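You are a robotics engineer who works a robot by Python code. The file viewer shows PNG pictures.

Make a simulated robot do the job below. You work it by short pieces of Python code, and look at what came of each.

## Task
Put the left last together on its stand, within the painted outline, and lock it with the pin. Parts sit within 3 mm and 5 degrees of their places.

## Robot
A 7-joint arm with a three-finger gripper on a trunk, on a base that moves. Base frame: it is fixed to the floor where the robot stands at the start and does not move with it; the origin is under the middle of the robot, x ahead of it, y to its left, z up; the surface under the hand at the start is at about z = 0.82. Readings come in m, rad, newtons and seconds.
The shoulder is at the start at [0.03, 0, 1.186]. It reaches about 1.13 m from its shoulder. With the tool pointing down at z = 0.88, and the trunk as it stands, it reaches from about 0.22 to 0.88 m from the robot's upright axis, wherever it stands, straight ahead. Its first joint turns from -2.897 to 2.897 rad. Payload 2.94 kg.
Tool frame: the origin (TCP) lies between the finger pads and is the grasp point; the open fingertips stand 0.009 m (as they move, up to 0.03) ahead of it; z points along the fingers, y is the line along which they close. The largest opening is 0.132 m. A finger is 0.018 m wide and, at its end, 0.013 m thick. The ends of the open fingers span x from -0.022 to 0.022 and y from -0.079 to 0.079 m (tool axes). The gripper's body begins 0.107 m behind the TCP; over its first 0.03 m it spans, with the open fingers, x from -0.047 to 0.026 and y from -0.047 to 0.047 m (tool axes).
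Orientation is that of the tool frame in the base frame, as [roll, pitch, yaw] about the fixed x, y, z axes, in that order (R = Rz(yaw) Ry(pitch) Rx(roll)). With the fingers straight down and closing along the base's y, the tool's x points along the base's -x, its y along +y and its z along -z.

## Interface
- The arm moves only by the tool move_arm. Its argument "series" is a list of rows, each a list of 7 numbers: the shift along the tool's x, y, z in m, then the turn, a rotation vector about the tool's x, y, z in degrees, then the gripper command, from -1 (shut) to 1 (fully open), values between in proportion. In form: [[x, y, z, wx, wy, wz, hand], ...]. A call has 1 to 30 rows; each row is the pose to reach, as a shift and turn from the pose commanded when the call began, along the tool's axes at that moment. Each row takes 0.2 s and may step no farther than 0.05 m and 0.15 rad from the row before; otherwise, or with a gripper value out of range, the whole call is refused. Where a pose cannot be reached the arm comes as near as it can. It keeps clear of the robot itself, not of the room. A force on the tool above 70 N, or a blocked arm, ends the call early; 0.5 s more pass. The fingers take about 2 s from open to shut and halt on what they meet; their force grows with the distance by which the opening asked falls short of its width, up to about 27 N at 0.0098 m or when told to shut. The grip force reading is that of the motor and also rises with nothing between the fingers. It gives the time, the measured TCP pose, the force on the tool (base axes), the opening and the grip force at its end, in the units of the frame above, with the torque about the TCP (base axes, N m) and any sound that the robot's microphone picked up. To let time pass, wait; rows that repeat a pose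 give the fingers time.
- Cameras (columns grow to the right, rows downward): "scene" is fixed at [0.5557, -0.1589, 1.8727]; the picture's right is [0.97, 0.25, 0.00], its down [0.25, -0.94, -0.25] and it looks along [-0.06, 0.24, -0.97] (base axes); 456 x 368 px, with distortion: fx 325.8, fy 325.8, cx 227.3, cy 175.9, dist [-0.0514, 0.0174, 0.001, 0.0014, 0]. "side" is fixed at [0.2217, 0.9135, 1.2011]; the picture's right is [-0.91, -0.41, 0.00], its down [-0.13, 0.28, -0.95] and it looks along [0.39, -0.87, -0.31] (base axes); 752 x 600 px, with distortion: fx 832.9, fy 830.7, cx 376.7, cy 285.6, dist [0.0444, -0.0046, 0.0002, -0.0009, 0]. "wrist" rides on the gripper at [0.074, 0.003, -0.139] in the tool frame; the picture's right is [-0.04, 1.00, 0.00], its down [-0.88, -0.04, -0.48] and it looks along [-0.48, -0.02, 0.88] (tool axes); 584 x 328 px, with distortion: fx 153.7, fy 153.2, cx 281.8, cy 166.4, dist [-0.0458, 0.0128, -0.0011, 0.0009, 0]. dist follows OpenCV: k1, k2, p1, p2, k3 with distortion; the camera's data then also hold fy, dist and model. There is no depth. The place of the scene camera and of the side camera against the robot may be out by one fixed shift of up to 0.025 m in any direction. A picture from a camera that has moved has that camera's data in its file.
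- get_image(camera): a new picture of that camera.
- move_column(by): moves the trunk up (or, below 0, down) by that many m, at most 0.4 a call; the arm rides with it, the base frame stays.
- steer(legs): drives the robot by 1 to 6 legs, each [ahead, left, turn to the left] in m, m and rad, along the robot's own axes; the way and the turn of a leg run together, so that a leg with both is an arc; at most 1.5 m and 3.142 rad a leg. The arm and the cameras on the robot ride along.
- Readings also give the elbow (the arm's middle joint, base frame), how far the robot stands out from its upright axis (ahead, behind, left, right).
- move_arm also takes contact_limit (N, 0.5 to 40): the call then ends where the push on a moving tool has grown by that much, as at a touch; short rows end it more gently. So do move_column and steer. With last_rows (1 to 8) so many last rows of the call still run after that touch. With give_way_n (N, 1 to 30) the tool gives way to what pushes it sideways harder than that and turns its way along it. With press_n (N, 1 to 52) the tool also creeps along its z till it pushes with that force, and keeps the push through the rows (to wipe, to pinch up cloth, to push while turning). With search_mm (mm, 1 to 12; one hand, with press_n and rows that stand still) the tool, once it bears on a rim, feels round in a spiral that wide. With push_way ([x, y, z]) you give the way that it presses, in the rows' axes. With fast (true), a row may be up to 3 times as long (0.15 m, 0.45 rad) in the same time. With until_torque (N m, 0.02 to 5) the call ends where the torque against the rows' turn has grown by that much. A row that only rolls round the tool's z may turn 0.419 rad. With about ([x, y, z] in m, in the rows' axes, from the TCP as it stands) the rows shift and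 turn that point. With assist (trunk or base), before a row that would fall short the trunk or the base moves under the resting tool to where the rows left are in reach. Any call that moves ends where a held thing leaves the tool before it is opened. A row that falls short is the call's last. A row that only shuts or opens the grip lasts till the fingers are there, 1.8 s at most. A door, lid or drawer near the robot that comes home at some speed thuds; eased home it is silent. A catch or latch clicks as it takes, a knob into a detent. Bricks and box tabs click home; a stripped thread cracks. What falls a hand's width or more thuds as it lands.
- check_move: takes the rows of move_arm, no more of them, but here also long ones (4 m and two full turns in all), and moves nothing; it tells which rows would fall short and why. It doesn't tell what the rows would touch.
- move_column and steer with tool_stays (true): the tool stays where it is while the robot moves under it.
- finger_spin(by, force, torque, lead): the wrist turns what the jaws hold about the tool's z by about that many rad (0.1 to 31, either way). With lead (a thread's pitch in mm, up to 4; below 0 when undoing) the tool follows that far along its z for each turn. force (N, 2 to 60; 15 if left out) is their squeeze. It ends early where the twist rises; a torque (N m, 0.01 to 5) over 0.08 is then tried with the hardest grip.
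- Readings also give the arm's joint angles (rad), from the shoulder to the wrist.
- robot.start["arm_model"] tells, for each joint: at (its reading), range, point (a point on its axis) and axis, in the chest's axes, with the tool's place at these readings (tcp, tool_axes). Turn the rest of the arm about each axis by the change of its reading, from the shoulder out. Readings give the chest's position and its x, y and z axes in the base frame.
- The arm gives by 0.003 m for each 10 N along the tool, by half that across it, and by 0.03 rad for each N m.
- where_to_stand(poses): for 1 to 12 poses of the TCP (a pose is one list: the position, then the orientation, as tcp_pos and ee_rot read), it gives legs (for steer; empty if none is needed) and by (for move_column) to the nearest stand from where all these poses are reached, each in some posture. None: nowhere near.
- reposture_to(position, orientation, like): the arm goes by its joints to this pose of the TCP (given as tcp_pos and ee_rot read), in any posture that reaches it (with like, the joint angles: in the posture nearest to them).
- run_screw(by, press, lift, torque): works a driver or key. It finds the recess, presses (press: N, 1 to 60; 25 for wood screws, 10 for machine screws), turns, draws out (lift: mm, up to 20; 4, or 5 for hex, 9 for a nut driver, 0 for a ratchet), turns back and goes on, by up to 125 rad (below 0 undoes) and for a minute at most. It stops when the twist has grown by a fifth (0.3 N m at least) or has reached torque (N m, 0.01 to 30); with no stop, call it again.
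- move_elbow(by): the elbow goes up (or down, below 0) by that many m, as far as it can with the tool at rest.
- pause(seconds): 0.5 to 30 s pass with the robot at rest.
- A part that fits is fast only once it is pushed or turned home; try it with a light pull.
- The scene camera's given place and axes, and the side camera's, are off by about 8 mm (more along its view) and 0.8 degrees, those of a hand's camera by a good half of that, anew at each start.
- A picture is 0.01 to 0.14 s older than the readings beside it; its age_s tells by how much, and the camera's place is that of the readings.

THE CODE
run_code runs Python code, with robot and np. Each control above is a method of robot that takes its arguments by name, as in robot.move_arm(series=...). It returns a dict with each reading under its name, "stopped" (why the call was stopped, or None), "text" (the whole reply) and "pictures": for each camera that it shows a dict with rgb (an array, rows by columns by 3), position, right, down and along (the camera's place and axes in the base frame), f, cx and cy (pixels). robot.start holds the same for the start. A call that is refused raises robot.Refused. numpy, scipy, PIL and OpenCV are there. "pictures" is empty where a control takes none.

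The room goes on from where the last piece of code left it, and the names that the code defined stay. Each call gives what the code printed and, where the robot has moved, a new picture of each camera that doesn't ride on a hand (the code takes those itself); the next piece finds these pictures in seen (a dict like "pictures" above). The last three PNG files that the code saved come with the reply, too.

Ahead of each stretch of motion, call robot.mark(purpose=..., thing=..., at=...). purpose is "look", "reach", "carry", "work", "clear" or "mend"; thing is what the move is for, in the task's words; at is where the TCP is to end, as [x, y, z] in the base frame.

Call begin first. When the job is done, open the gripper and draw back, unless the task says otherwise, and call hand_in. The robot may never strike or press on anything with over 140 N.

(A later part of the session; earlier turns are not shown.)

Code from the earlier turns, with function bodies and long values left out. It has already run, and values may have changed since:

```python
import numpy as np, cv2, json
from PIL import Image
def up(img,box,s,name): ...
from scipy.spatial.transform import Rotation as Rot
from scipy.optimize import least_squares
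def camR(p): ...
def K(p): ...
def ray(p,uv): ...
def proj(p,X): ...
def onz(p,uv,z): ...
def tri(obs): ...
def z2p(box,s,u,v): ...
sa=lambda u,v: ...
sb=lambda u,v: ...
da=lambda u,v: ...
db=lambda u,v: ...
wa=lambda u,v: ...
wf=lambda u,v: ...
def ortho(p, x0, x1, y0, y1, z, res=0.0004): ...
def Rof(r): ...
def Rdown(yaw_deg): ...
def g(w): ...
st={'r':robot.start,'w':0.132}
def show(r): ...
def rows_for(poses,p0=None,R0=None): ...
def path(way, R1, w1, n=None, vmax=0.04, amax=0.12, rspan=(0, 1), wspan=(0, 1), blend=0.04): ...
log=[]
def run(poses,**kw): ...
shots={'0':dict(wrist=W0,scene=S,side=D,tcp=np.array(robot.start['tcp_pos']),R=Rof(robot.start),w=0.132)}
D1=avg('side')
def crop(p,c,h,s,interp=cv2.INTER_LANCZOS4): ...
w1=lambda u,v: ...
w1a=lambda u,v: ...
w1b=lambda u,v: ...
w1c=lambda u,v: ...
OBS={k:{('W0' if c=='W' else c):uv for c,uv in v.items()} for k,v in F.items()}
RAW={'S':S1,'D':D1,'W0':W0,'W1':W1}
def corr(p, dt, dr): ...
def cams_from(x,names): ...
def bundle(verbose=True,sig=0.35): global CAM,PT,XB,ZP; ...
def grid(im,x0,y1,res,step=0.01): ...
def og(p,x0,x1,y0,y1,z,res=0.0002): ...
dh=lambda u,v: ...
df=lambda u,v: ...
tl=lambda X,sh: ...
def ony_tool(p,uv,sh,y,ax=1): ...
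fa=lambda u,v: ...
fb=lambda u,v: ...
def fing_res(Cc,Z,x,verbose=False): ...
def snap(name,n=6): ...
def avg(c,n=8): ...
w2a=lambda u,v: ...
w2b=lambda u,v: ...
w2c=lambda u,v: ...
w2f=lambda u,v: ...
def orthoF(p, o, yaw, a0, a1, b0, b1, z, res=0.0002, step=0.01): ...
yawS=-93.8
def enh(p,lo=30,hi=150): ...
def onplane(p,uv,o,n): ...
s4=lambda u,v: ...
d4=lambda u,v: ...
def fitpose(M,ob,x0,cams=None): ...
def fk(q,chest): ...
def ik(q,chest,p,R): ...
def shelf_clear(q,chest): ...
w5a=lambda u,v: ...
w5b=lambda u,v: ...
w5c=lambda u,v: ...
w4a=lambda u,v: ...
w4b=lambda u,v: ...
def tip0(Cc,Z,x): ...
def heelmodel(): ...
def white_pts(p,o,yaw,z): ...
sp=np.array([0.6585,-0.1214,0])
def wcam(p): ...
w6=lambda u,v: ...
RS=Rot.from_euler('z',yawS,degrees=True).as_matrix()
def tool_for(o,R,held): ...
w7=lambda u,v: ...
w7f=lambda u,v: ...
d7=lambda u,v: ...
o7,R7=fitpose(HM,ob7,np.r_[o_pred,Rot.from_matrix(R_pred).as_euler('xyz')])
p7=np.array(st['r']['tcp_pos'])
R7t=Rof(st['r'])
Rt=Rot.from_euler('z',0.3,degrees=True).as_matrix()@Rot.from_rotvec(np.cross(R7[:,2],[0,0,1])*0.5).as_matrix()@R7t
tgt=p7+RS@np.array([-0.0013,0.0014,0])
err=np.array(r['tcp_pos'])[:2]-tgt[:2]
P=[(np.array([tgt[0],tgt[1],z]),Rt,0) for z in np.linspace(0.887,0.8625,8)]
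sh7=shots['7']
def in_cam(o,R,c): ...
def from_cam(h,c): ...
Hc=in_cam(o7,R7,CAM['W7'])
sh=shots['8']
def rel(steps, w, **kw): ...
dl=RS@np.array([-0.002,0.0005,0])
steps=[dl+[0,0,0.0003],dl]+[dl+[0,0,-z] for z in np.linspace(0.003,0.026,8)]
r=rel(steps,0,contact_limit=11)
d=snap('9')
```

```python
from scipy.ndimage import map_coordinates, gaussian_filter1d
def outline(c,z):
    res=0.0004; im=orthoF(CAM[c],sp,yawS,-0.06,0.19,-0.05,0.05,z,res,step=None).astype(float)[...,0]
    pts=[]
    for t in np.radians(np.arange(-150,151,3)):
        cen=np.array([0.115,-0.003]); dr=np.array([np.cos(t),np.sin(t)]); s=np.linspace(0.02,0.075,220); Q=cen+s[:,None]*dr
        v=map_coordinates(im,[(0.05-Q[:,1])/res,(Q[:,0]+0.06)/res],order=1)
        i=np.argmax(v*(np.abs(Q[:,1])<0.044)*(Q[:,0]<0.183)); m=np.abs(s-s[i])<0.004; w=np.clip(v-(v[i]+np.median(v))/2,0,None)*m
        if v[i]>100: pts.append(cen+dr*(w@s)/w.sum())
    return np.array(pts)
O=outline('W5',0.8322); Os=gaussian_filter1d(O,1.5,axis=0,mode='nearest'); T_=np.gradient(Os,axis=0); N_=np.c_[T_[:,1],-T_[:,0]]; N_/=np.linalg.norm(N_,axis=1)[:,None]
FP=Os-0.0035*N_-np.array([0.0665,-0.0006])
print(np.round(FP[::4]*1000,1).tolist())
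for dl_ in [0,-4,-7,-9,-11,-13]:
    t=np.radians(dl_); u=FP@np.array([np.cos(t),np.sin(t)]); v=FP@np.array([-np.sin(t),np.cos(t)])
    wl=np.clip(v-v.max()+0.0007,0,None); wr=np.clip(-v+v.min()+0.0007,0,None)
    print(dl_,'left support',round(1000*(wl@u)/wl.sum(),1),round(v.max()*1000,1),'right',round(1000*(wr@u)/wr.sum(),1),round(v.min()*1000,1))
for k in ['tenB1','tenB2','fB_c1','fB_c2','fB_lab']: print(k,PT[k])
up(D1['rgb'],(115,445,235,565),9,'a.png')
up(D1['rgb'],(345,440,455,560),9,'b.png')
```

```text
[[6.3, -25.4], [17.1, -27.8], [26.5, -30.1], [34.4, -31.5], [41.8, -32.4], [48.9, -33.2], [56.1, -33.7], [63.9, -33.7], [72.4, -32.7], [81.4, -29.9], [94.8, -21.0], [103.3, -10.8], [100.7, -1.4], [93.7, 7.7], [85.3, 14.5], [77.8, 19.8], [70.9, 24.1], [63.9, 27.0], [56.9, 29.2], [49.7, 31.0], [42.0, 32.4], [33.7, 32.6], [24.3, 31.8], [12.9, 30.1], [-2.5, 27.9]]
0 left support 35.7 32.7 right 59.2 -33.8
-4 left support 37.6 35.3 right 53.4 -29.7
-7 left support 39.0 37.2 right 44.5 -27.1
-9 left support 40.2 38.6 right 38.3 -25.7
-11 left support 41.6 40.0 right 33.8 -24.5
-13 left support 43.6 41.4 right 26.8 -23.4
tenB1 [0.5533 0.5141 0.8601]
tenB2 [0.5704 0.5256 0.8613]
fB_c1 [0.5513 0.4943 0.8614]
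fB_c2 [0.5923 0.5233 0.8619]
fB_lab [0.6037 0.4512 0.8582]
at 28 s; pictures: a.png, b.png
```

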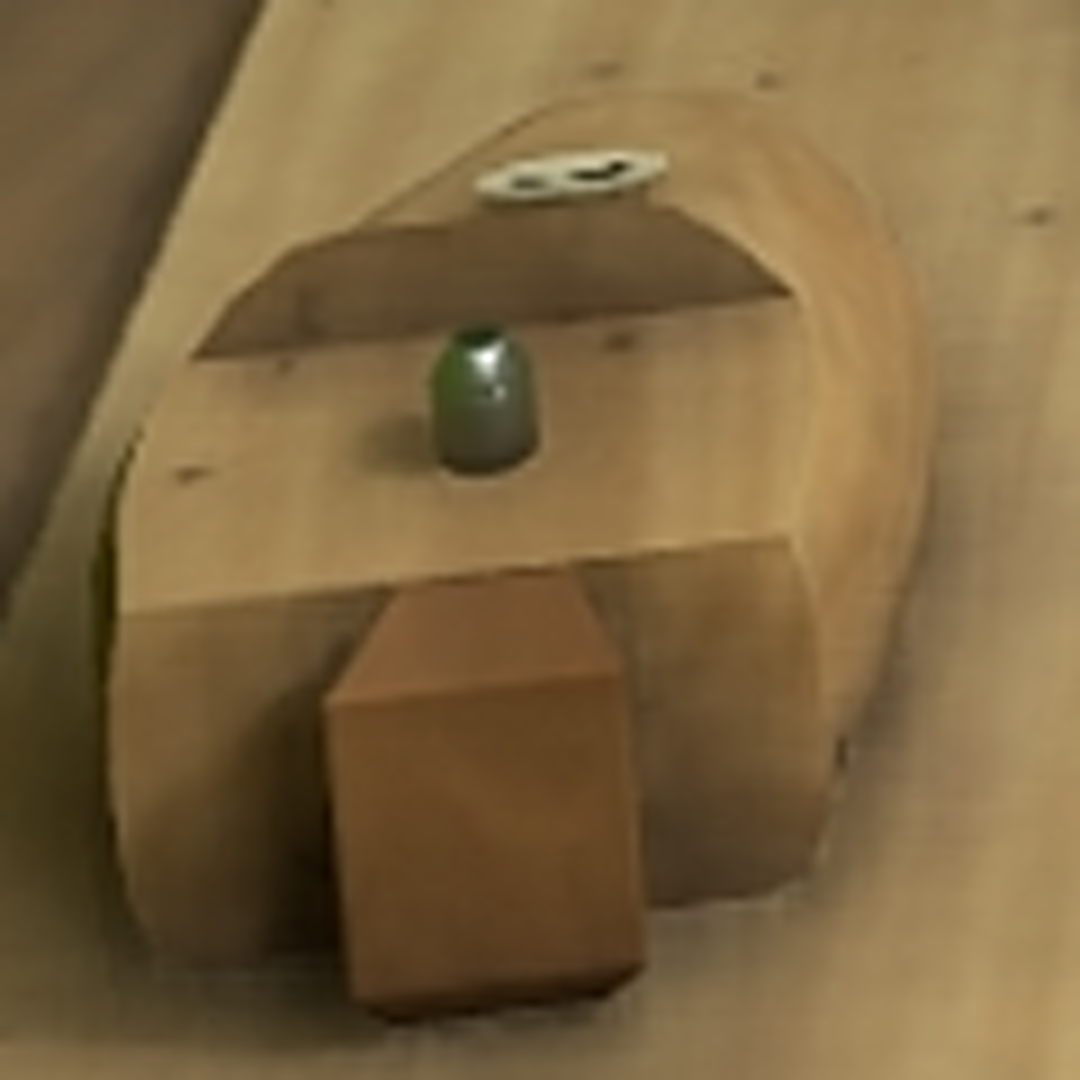

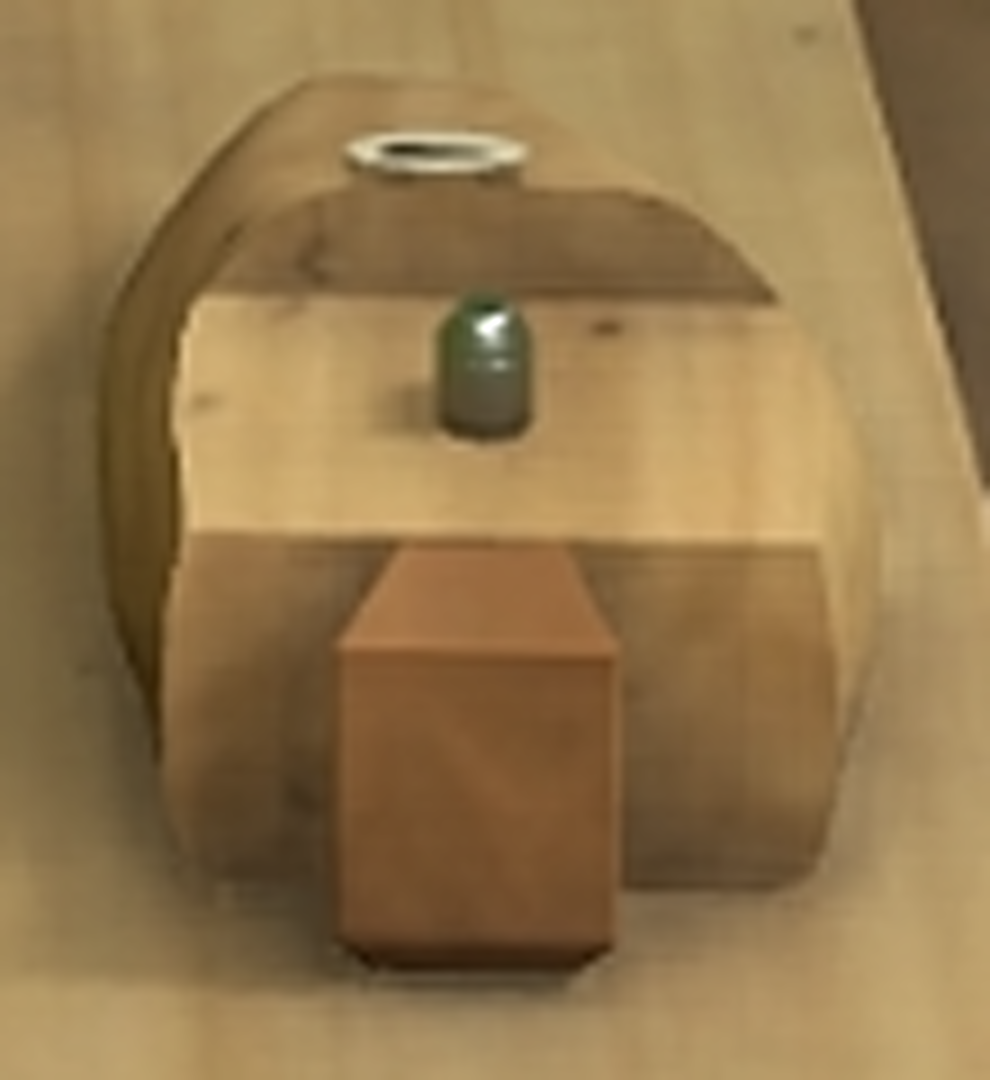

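```python
robot.mark(purpose='clear',thing='heel part of the last',at=[0.661,-0.06,0.93])
r=rel([np.zeros(3)],0.072)
gB=np.array([0.5929,0.4755,0.860]); yawG=-63.7
robot.mark(purpose='reach',thing='left forepart of the last',at=[float(x) for x in gB])
p=np.array(st['r']['tcp_pos'])
P=path([p+RS@np.array([-0.012,0,0.02]),p+RS@np.array([-0.075,0,0.064]),[0.605,0.40,0.93],gB+[0,0,0.052]],Rdown(yawG),0.086,vmax=0.042,rspan=(0.2,0.9),wspan=(0.2,0.6),blend=0.04); print(len(P))
r=run(P); print('clear',shelf_clear(r['joint angles'],np.array(r['chest position'])))
d=snap('10')
up(d['wrist']['rgb'],(0,0,584,328),2.5,'a.png')
up(d['side']['rgb'],(335,200,495,315),7,'b.png')
up(d['wrist']['rgb'],(220,50,360,220),7,'c.png')
```

```text
t 29.0 tcp [ 0.6577 -0.1296  0.8657] yaw -93.03 zaxis [-0.0193  0.006  -0.9998] F [-0.7, 0.0, -0.1] T [-0.01, -0.01, -0.01] w 0.0721 gf 0.1 stopped None
21
t 34.3 tcp [0.5933 0.4763 0.9119] yaw -64.03 zaxis [ 0.0045 -0.0034 -1.    ] F [-0.4, 0.7, -0.1] T [-0.02, 0.03, 0.02] w 0.0856 gf 0.0 stopped None
clear 0.038075784761056164
at 34 s; pictures: scene, side, a.png, b.png, c.png
```

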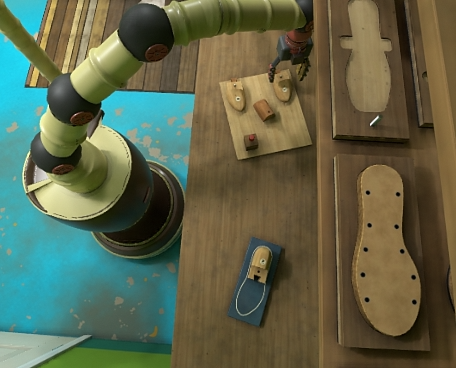

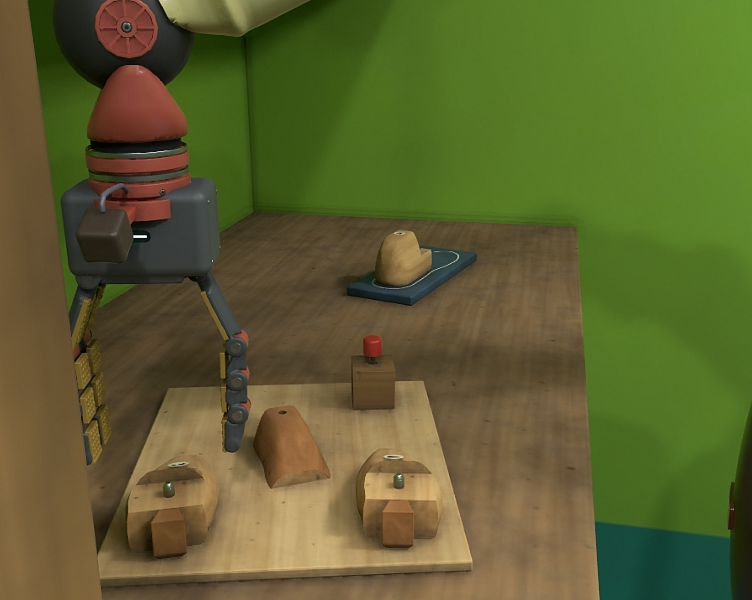

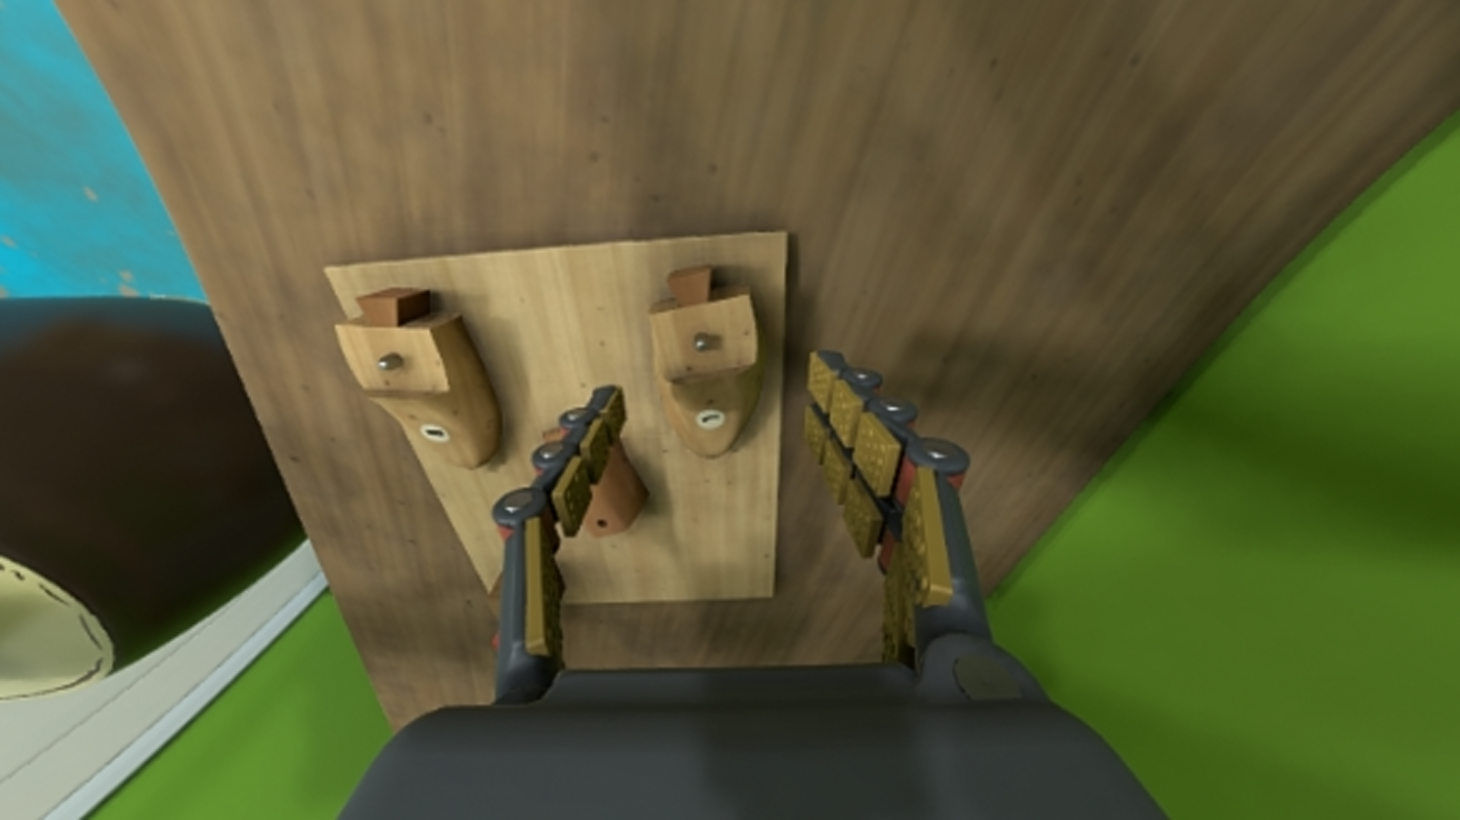

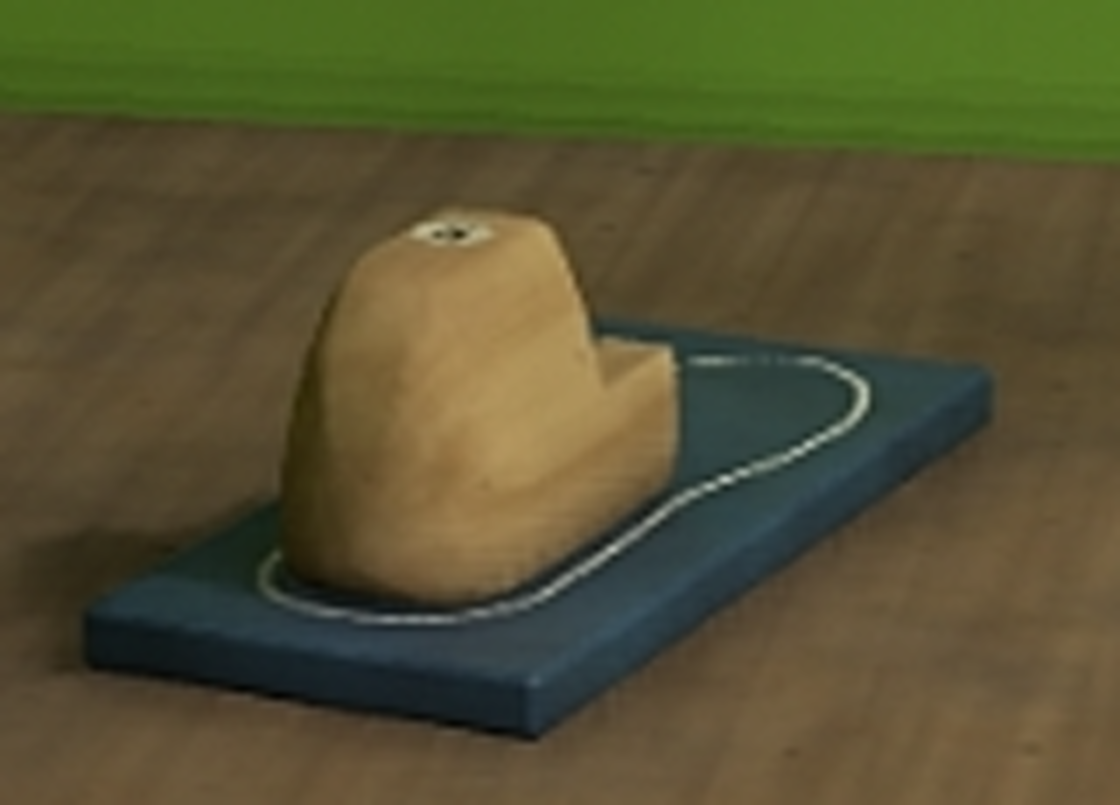

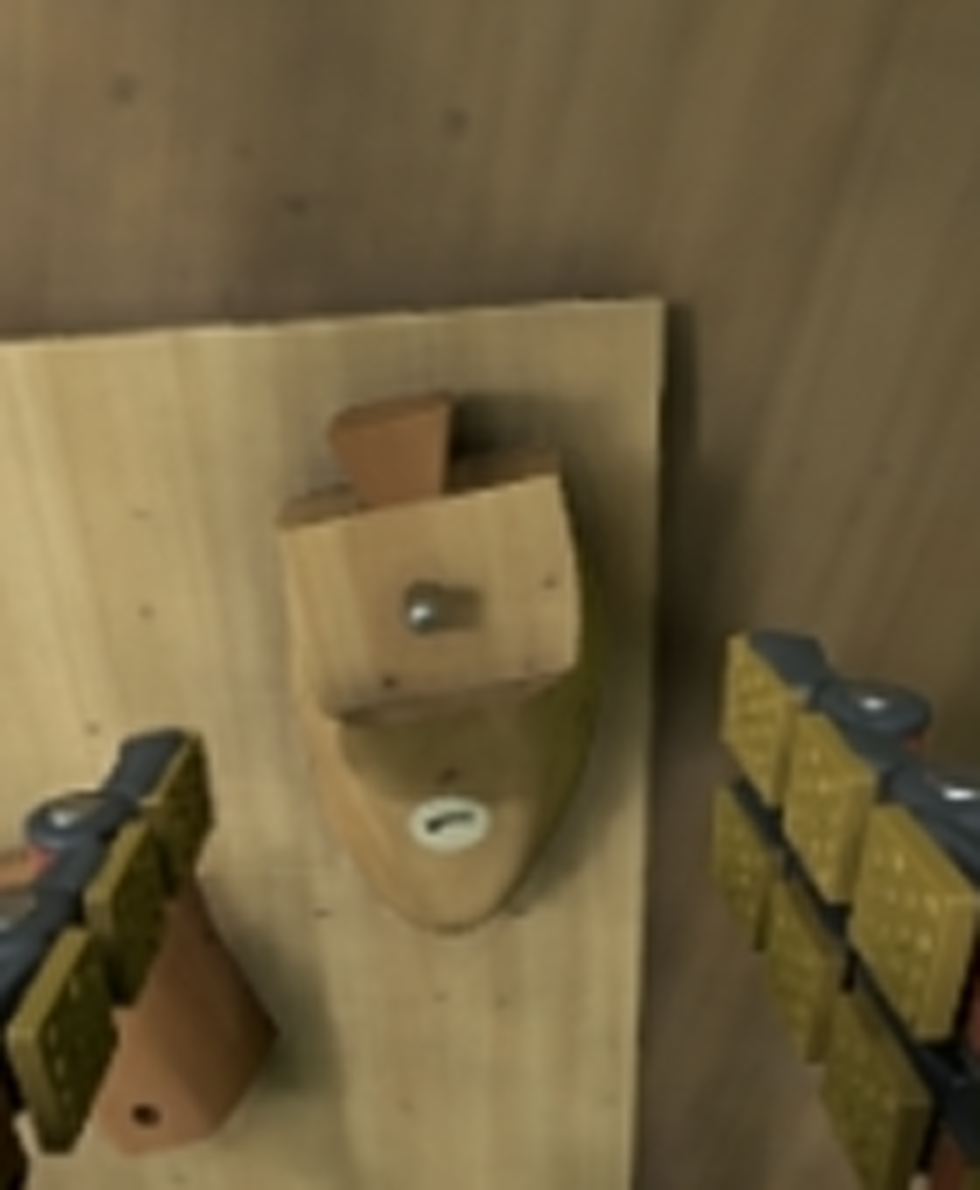

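```python
import inspect
sh=shots['10']; W10=sh['wrist']; RAW['W10']=W10
w10=lambda u,v:z2p((220,50),7,u,v); w10f=lambda u,v:z2p((0,0),2.5,u,v); dB=lambda u,v:z2p((115,445),9,u,v)
OBS['tenB1']['D']=dB(622,673); OBS['tenB2']['D']=dB(327,708); OBS['fB_c1']['D']=dB(792,535); OBS['fB_c2']['D']=dB(120,612); OBS['fB_lab']['D']=dB(571,177)
for k,uv in dict(tenB1=w10(328,430),tenB2=w10(450,408),fB_c1=w10(281,531),fB_c2=w10(558,476),fB_lab=w10(450,823),inst_hole=w10(146,1113),k6=w10(321,913),k3=w10(93,728),b_near_l=w10f(325,267),b_far_r=w10f(773,597),fA_lab=w10f(434,433),k4=w10f(767,556)).items(): OBS[k]['W10']=uv
OBS['neck1']=dict(D=dB(568,568),W10=w10(363,511),W2=w2b(1353,618)); OBS['neck2']=dict(D=dB(400,586),W10=w10(444,496),W2=w2b(1346,690))
OBS['stepB1']=dict(D=dB(797,296),W10=w10(333,717),W2=w2b(1072,645),W4=w4a(1008,515)); OBS['stepB2']=dict(D=dB(190,357),W10=w10(575,668),W2=w2b(1142,855),W4=w4a(1110,733))
OBS['knB']=dict(D=dB(190,473),W10=w10(549,581),W2=w2b(1187,818),W4=w4a(1172,678))
bundle(False)
for k in ['tenB1','tenB2','neck1','neck2','fB_c1','fB_c2','stepB1','stepB2','knB','fB_lab','inst_hole','b_near_l','b_far_r']: print(k,PT[k],{c:tuple(np.round(proj(CAM[c],PT[k])-uv,1).tolist()) for c,uv in OBS[k].items()})
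ang=lambda a,b: np.degrees(np.arctan2(*(PT[b]-PT[a])[[1,0]]))-90
print(ang('tenB1','tenB2'),ang('fB_c1','fB_c2'),ang('stepB1','stepB2'))
oB=np.r_[((PT['neck1']+PT['neck2'])/2)[:2],ZP['b']]; print(oB)
Image.fromarray(np.vstack([orthoF(CAM['W10'],oB,-55,-0.03,0.12,-0.045,0.045,ZP['b']+0.032,0.00015),orthoF(CAM['W10'],gB,yawG,-0.07,0.08,-0.045,0.045,ZP['b']+0.011,0.00015)])).save('a.png')
```

```text
cost 125.68548689427064 wrist [-0.0048 -0.0045 -0.0021] [-0.1783 -0.0922 -0.0791] sd [0.0003 0.0006 0.0008] [0.0719 0.0596 0.0606]
scene [-0.001   0.0001  0.001 ] [ 0.662  -0.1669  0.1316] side [-0.0023  0.0012  0.0032] [-0.0416  0.5893  0.582 ] shift [ 0.0086 -0.0004 -0.0127] {'t': np.float64(0.82), 'b': np.float64(0.8290302838462105), 's': np.float64(0.8321045903253593)} [0.02  0.001 0.001]
tenB1 [0.5532 0.5138 0.8602] {'W2': (0.0, -0.2), 'D': (-0.5, 0.0), 'W4': (0.0, -0.4), 'W10': (0.2, 0.4)}
tenB2 [0.5702 0.5261 0.8607] {'W2': (-0.3, 0.3), 'D': (0.2, -0.3), 'W4': (0.2, -0.3), 'W10': (0.0, -0.4)}
neck1 [0.564  0.5044 0.861 ] {'D': (0.7, 0.0), 'W10': (0.6, -0.1), 'W2': (0.0, 0.0)}
neck2 [0.575  0.5119 0.8614] {'D': (-0.5, -0.2), 'W10': (-0.2, 0.0), 'W2': (-0.0, -0.2)}
fB_c1 [0.5512 0.4947 0.8611] {'W2': (0.2, 0.3), 'D': (-0.4, 0.3), 'W4': (-0.3, -0.5), 'W10': (-0.2, 0.2)}
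fB_c2 [0.5918 0.5231 0.8616] {'W2': (-0.0, -0.2), 'D': (0.0, -0.1), 'W4': (0.1, 0.2), 'W10': (0.1, -0.0)}
stepB1 [0.5713 0.465  0.8613] {'D': (-0.3, 0.0), 'W10': (-0.9, -0.1), 'W2': (0.0, -0.1), 'W4': (-0.1, 0.7)}
stepB2 [0.6069 0.496  0.8652] {'D': (-0.0, -0.5), 'W10': (-1.0, -2.1), 'W2': (-1.8, 1.4), 'W4': (1.0, -0.2)}
knB [0.5993 0.5055 0.8613] {'D': (0.3, 0.4), 'W10': (0.4, 0.4), 'W2': (0.2, -0.1), 'W4': (-0.1, 0.1)}
fB_lab [0.6036 0.4514 0.8579] {'S': (0.3, -0.2), 'D': (0.3, 0.0), 'W1': (-0.0, -0.0), 'W2': (0.0, 0.0), 'W4': (-0.1, -0.1), 'W10': (0.2, -0.0)}
inst_hole [0.569  0.3518 0.8626] {'S': (-0.2, 0.1), 'D': (0.3, 0.3), 'W0': (-0.1, 0.0), 'W1': (0.0, 0.2), 'W2': (-0.0, -0.1), 'W5': (-0.1, -0.1), 'W4': (0.2, 0.0), 'W10': (0.4, 0.3)}
b_near_l [0.3718 0.4376 0.829 ] {'D': (-0.2, 0.7), 'W0': (0.1, 0.2), 'W1': (0.1, 0.2), 'S': (0.1, 0.1), 'W10': (-0.8, 0.8)}
b_far_r [0.7371 0.2903 0.829 ] {'S': (-0.1, 0.0), 'D': (0.2, -0.1), 'W0': (-0.2, 0.2), 'W1': (-0.0, 0.0), 'W2': (0.1, 0.2), 'W10': (-0.0, -0.4)}
-54.26775082928477 -55.00814530737714 -49.00506971078268
[0.5695 0.5082 0.829 ]
Traceback (most recent call last):
  File "code34", line 15, in <module>
    Image.fromarray(np.vstack([orthoF(CAM['W10'],oB,-55,-0.03,0.12,-0.045,0.045,ZP['b']+0.032,0.00015),orthoF(CAM['W10'],gB,yawG,-0.07,0.08,-0.045,0.045,ZP['b']+0.011,0.00015)])).save('a.png')
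                    ~~~~~~~~~^^^^^^^^^^^^^^^^^^^^^^^^^^^^^^^^^^^^^^^^^^^^^^^^^^^^^^^^^^^^^^^^^^^^^^^^^^^^^^^^^^^^^^^^^^^^^^^^^^^^^^^^^^^^^^^^^^^^^^^^^^^^^^^^^^^^^^^^^^^^^^^^^^^^
ValueError: all the input array dimensions except for the concatenation axis must match exactly, but along dimension 1, the array at index 0 has size 1000 and the array at index 1 has size 1001
at 34 s; pictures: none, as the robot has not moved
```

```python
del OBS['stepB2']
def vs(ims): 
    w=min(i.shape[1] for i in ims); return Image.fromarray(np.vstack([i[:,:w] for i in ims]))
vs([orthoF(CAM['W10'],oB,-55,-0.03,0.12,-0.045,0.045,ZP['b']+0.032,0.00015),orthoF(CAM['W10'],gB,yawG,-0.07,0.08,-0.045,0.045,ZP['b']+0.011,0.00015)]).save('a.png')
```

```text
at 34 s; pictures: a.png
```

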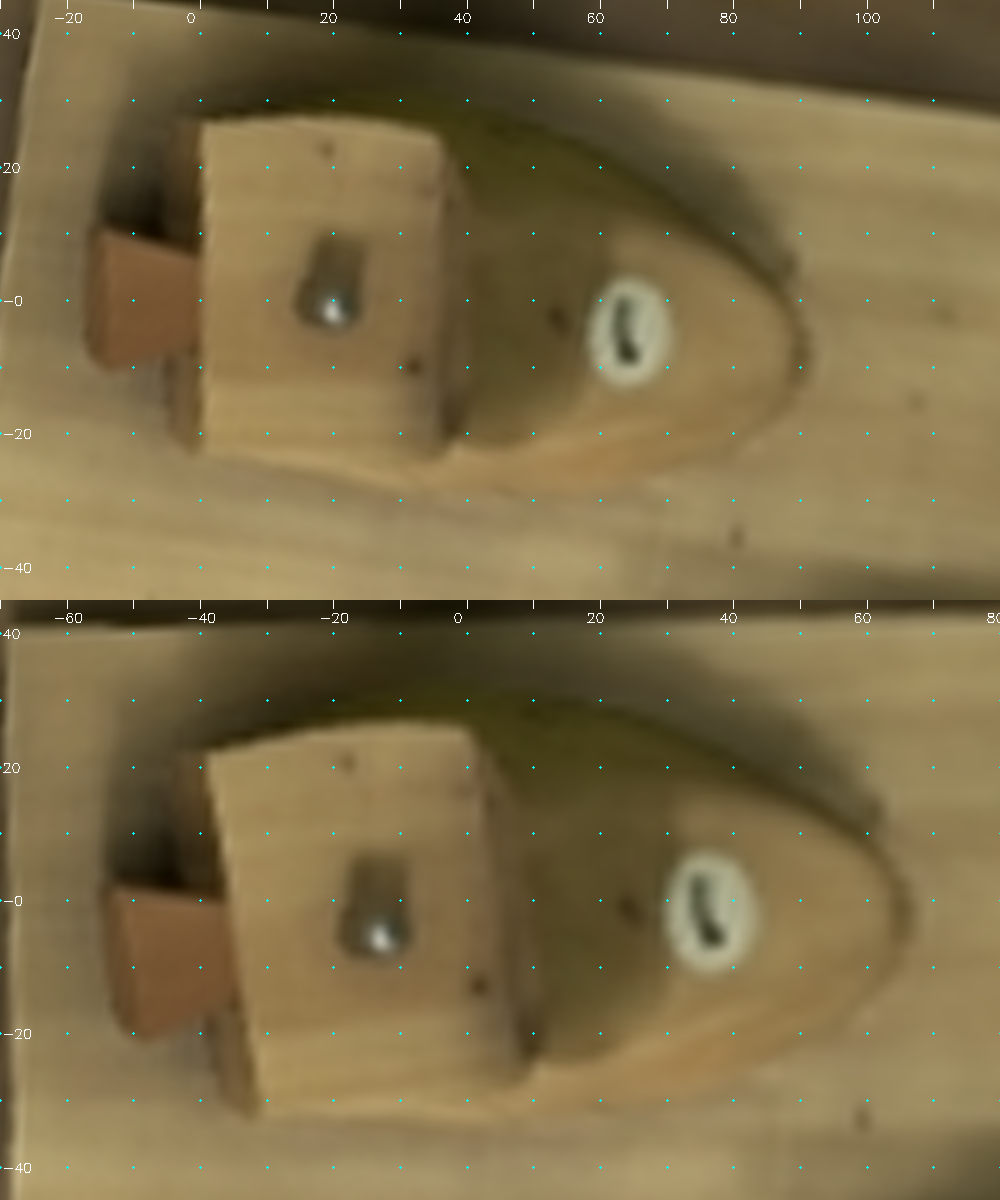

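```python
RJ=Rot.from_euler('z',yawG,degrees=True).as_matrix()
gB2=gB+RJ@np.array([0,-0.001,0]); gB2[2]=0.8602
robot.mark(purpose='reach',thing='left forepart of the last',at=[float(x) for x in gB2])
Rk=Rot.from_rotvec(0.5*Rot.from_matrix(Rdown(yawG)@Rof(st['r']).T).as_rotvec()).as_matrix()@Rof(st['r'])
P=path([gB2],Rk,0.078,n=6); P+=[(gB2,Rk,0.0)]
r=run(P)
d=snap('11')
up(d['wrist']['rgb'],(220,50,360,220),7,'c.png')
up(d['side']['rgb'],(80,420,280,580),6,'b.png')
```

```text
t 37.0 tcp [0.5941 0.4749 0.8591] yaw -63.75 zaxis [ 0.0008 -0.0052 -1.    ] F [-1.3, -0.2, 0.2] T [0.01, 0.04, -0.02] w 0.0643 gf 26.2 stopped None
at 37 s; pictures: scene, side, c.png, b.png
```

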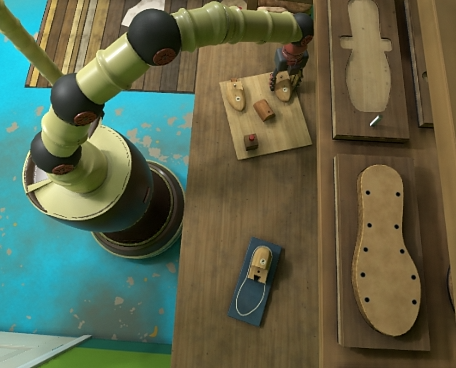

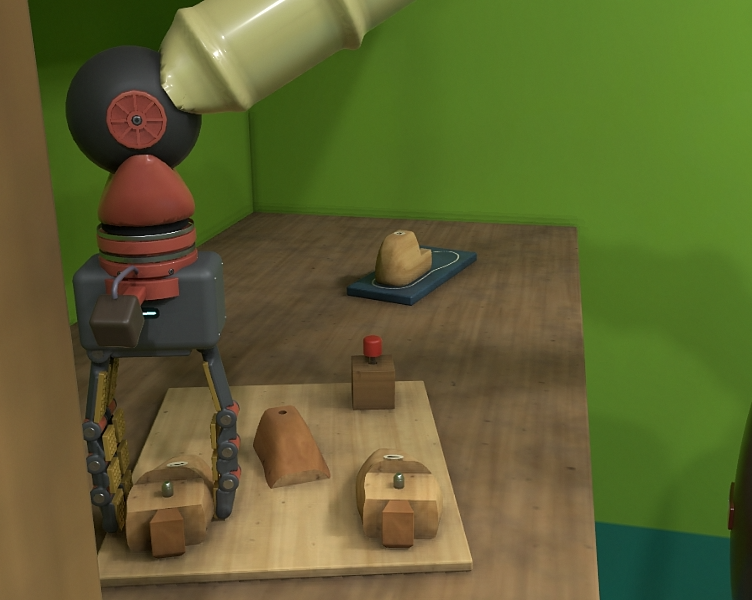

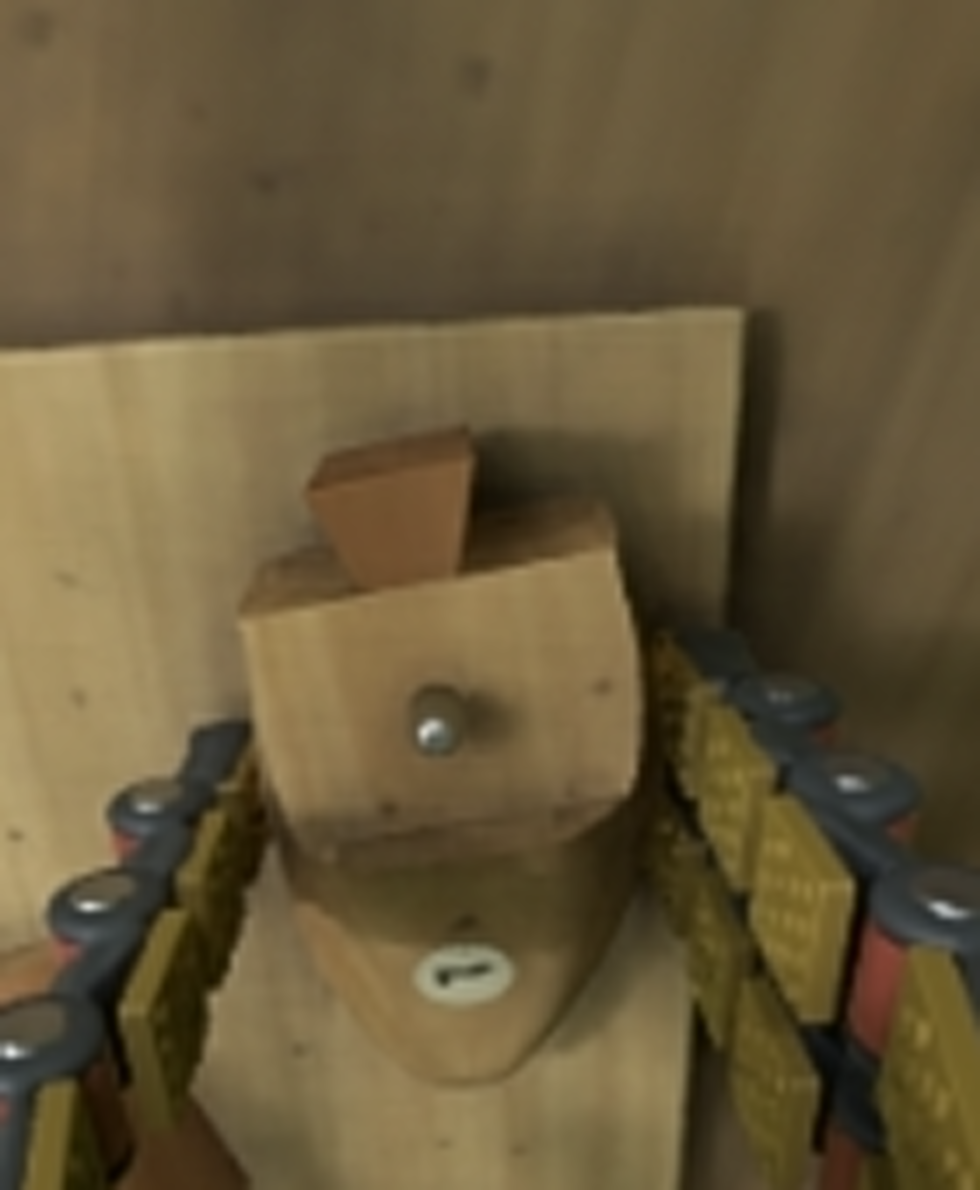

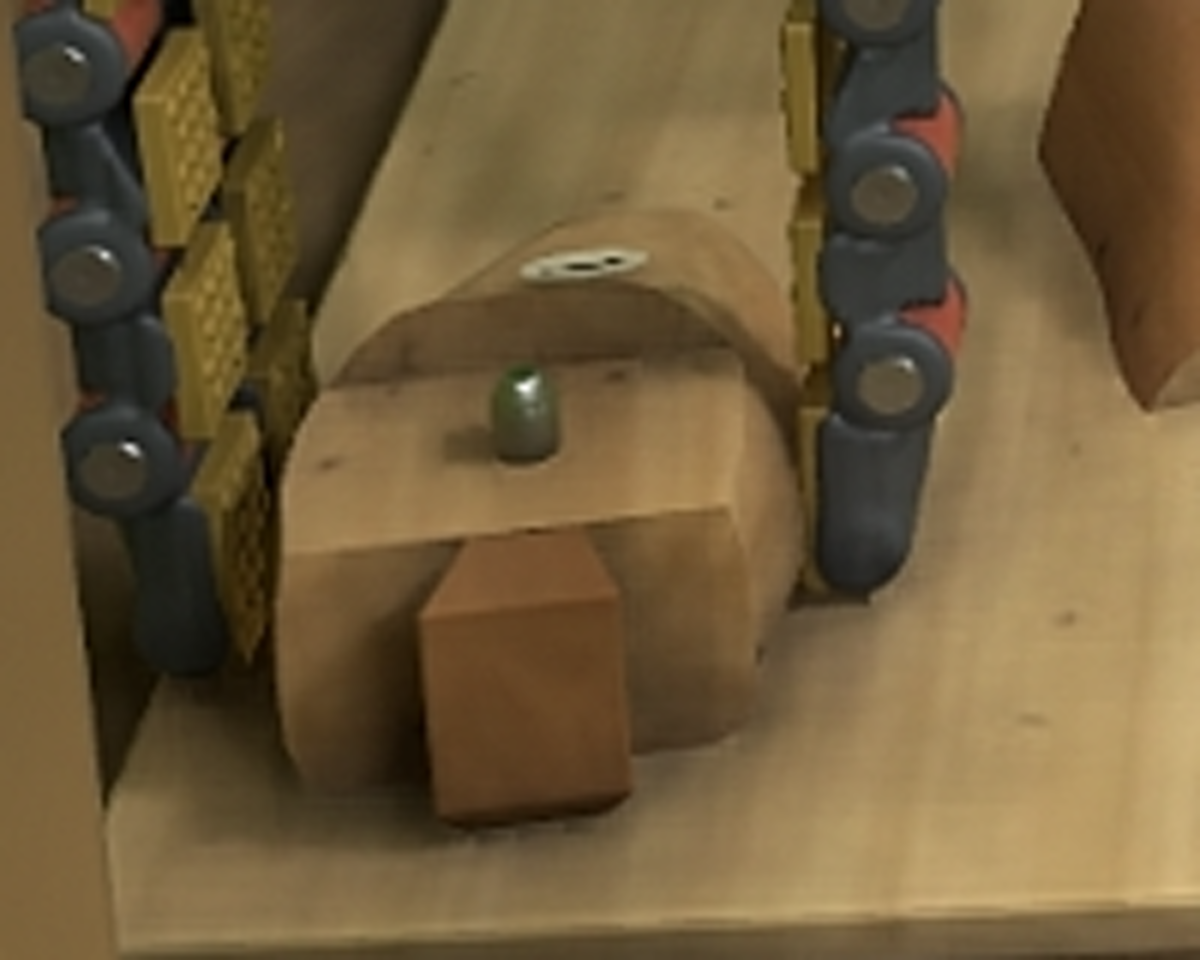

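```python
RB=Rot.from_euler('z',-55,degrees=True).as_matrix()
BM={k:RB.T@(PT[k]-oB) for k in ['tenB1','tenB2','neck1','neck2','fB_c1','fB_c2','stepB1','knB','fB_lab']}
BM['knB2']=RB.T@(onz(CAM['W10'],w10(389,682),ZP['b']+0.0323)-oB)
for k,v in BM.items(): print(k,v)
sh=shots['11']; CAM['W11']=wcam(sh['wrist']); d11=lambda u,v:z2p((80,420),6,u,v)
obB=lambda c:[(c,'tenB1',w10(305,490)),(c,'tenB2',w10(476,459)),(c,'neck1',w10(358,592)),(c,'neck2',w10(459,574)),(c,'fB_c1',w10(242,620)),(c,'fB_c2',w10(612,546)),(c,'knB',w10(601,686)),(c,'knB2',w10(390,808)),(c,'fB_lab',w10(464,974))]
o11,R11=fitpose(BM,obB('W11')+[('D','tenB1',d11(619,596)),('D','tenB2',d11(421,619)),('D','fB_c1',d11(731,505)),('D','fB_c2',d11(284,556)),('D','fB_lab',d11(584,265)),('D','knB',d11(328,463))],np.r_[oB,0,0,np.radians(-55)])
# it still stands flat on the board: fit place and yaw only
def fitflat(M,ob,x0,z):
    f=lambda x:np.concatenate([proj(CAM[c],np.r_[x[:2],z]+Rot.from_euler('z',x[2]).as_matrix()@M[k])-uv for c,k,uv in ob])
    s=least_squares(f,x0,loss='soft_l1'); print(s.x[:2],np.degrees(s.x[2]),np.round(f(s.x),1)); return np.r_[s.x[:2],z],Rot.from_euler('z',s.x[2]).as_matrix()
o11,R11=fitflat(BM,obB('W11'),[*oB[:2],np.radians(-55)],ZP['b'])
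Bt=(sh['R'].T@(o11-sh['tcp']),sh['R'].T@R11); Bc=in_cam(o11,R11,CAM['W11']); print(Bt)
HM,oh,Rh=heelmodel()
sh9=shots['9']; CAM['W9']=wcam(sh9['wrist']); d9=lambda u,v:z2p((335,200),7,u,v)
oHs,RHs=fitflat(HM,[('W9','heel_lab',w7(469,843)),('W9','h_f+',w7(622,980)),('W9','h_f-',w7(338,984)),('W9','h_m+',w7(511,982)),('W9','h_m-',w7(427,984)),('D','heel_lab',d9(450,232))],[0.65,-0.185,np.radians(-93.5)],ZP['s'])
pT,RT=tool_for(oHs+RHs@np.array([0.0004,0,0]),RHs,Bt); print(pT,RT[:,2])
robot.mark(purpose='carry',thing='left forepart, into the dovetail of the heel',at=[float(x) for x in pT])
p=np.array(st['r']['tcp_pos'])
P=path([p+[0,0,0.052],[0.635,0.05,0.945],[pT[0],pT[1],0.945],pT+[0,0,0.041]],RT,0,vmax=0.037,amax=0.14,rspan=(0.1,0.8),blend=0.025); print(len(P))
r=run(P)
d=snap('12')
up(d['side']['rgb'],(335,190,495,315),7,'b.png')
up(d['wrist']['rgb'],(220,40,360,220),7,'c.png')
```

```text
tenB1 [-0.014  -0.0101  0.0312]
tenB2 [-0.0143  0.0108  0.0317]
neck1 [-0.     -0.0067  0.032 ]
neck2 [0.     0.0067 0.0324]
fB_c1 [ 0.0006 -0.0227  0.0321]
fB_c2 [0.0006 0.0269 0.0326]
stepB1 [ 0.0364 -0.0232  0.0323]
knB [0.0192 0.0229 0.0322]
fB_lab [ 0.0661 -0.0047  0.0288]
knB2 [ 0.0319 -0.0099  0.0323]
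[0.57   0.5077 0.8291] [ -0.057   -0.2219 -54.6851] [ 0.9 -0.2 -0.2 -0.8  0.7 -0.2  0.6 -0.2  0.6 -0.2  1.1  0.1  0.8 -0.1  0.2 -0.1  0.8 -0.1  0.2 -0.1  1.2 -0.3  0.3 -0.2  0.7 -0.2  0.6 -0.2  1.3  0.3]
[0.5696 0.5074] -54.74793805735745 [ 0.3  0.1 -0.8 -0.5  0.1  0.1 -0.   0.   0.   0.   0.4  0.4  0.1  0.1 -0.4 -0.   0.2 -0.2]
(array([ 0.0401, -0.0076,  0.0299]), array([[-0.9877,  0.1564, -0.005 ],
       [ 0.1564,  0.9877, -0.0016],
       [ 0.0047, -0.0024, -1.    ]]))
[ 0.6528 -0.1874] -93.67469979517261 [ 0.3  0.4 -0.8  0.   0.1 -0.2  0.4 -0.2  0.3 -0.6  0.9  0.5]
[ 0.6515 -0.2285  0.8622] [-0.0027 -0.0045 -1.    ]
29
t 43.7 tcp [ 0.6507 -0.2289  0.9004] yaw -102.48 zaxis [-0.0031  0.0027 -1.    ] F [-0.2, 1.0, -1.1] T [0.0, -0.01, 0.01] w 0.0643 gf 25.5 stopped None
at 44 s; pictures: scene, side, b.png, c.png
```

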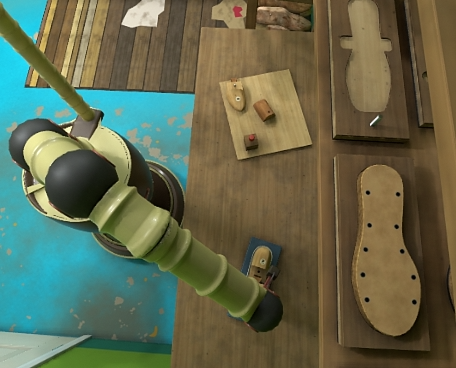

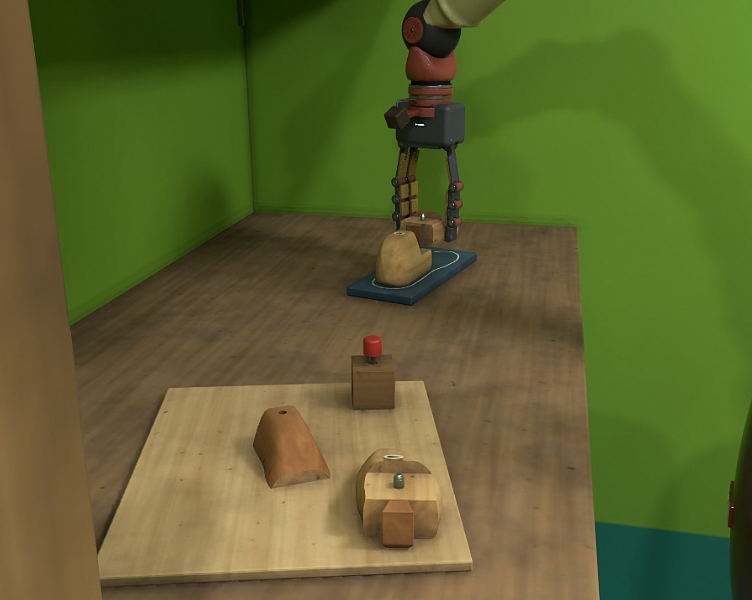

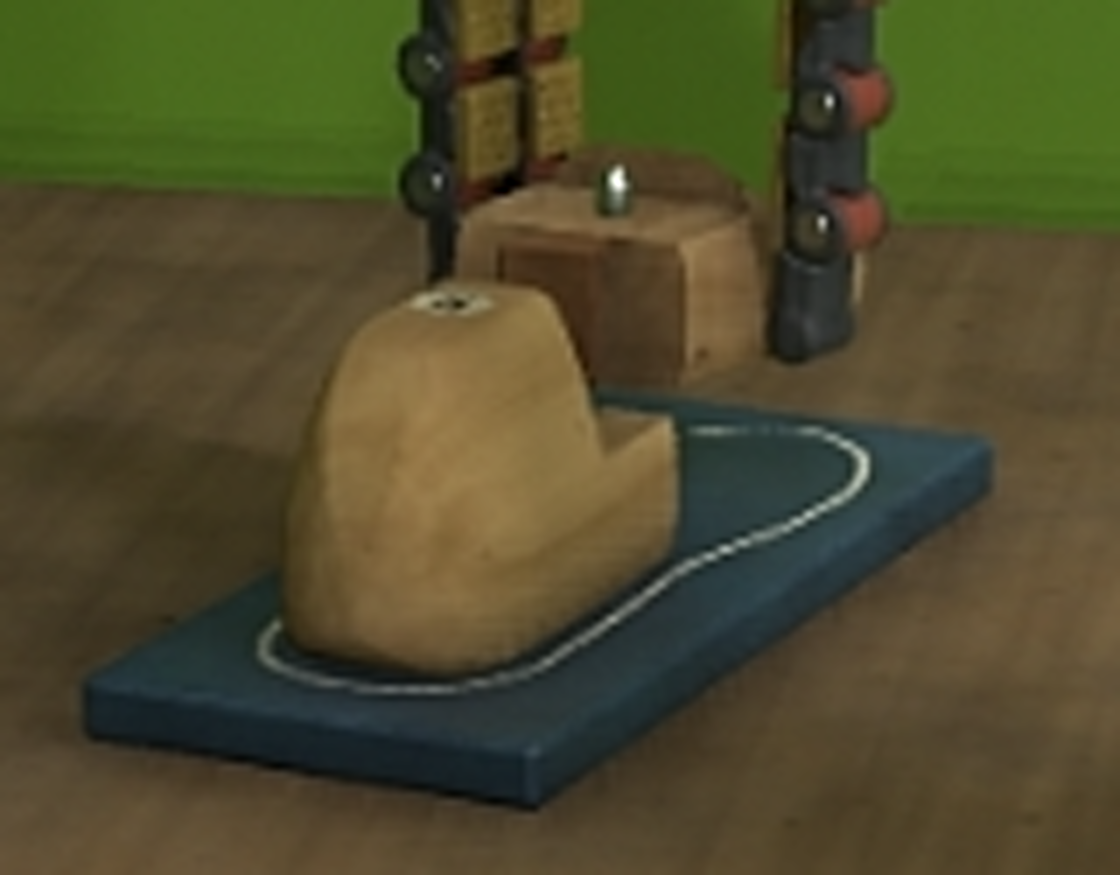

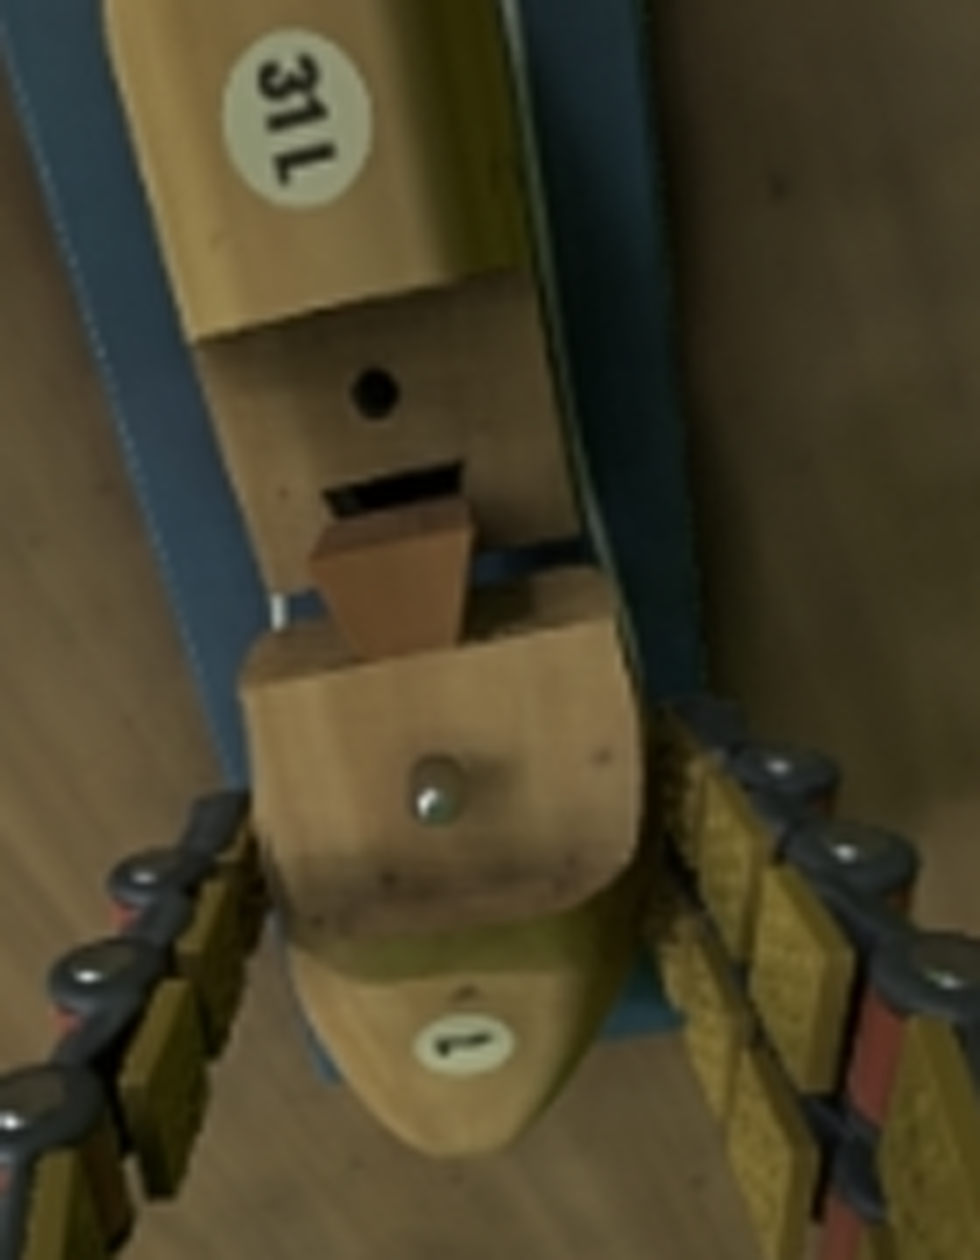

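```python
sh=shots['12']; CAM['W12']=wcam(sh['wrist']); c=CAM['W12']
o12,R12=from_cam(Bc,c); print('forepart',o12,Rot.from_matrix(R12).as_euler('xyz',degrees=True))
w12=lambda u,v:z2p((220,40),7,u,v)
oh12,Rh12=fitflat(HM,[('W12','heel_lab',w12(297,119)),('W12','h_b+',w12(463,460)),('W12','h_b-',w12(322,489)),('W12','hole',w12(376,392)),('W12','h_f+',w12(582,534)),('W12','h_f-',w12(277,597))],[0.65,-0.185,np.radians(-93.5)],ZP['s'])
print('forepart in heel frame',Rh12.T@(o12-oh12))
vs([orthoF(c,oh12,yawS,-0.045,0.02,-0.032,0.032,ZP['s']+0.0322,0.00008,0.005),orthoF(c,oh12,yawS,-0.045,0.02,-0.032,0.032,o12[2]+0.0318,0.00008,0.005)]).save('a.png')
```

```text
forepart [ 0.6512 -0.1877  0.8694] [ -0.0707   0.342  -93.5943]
[ 0.6523 -0.1843] -92.40281918351657 [-0.3  0.3  0.7 -0.8  1.1  0.1  0.3  0.6 -0.9 -0.  -0.7 -0.7]
forepart in heel frame [ 0.0035 -0.0009  0.0373]
at 44 s; pictures: a.png
```

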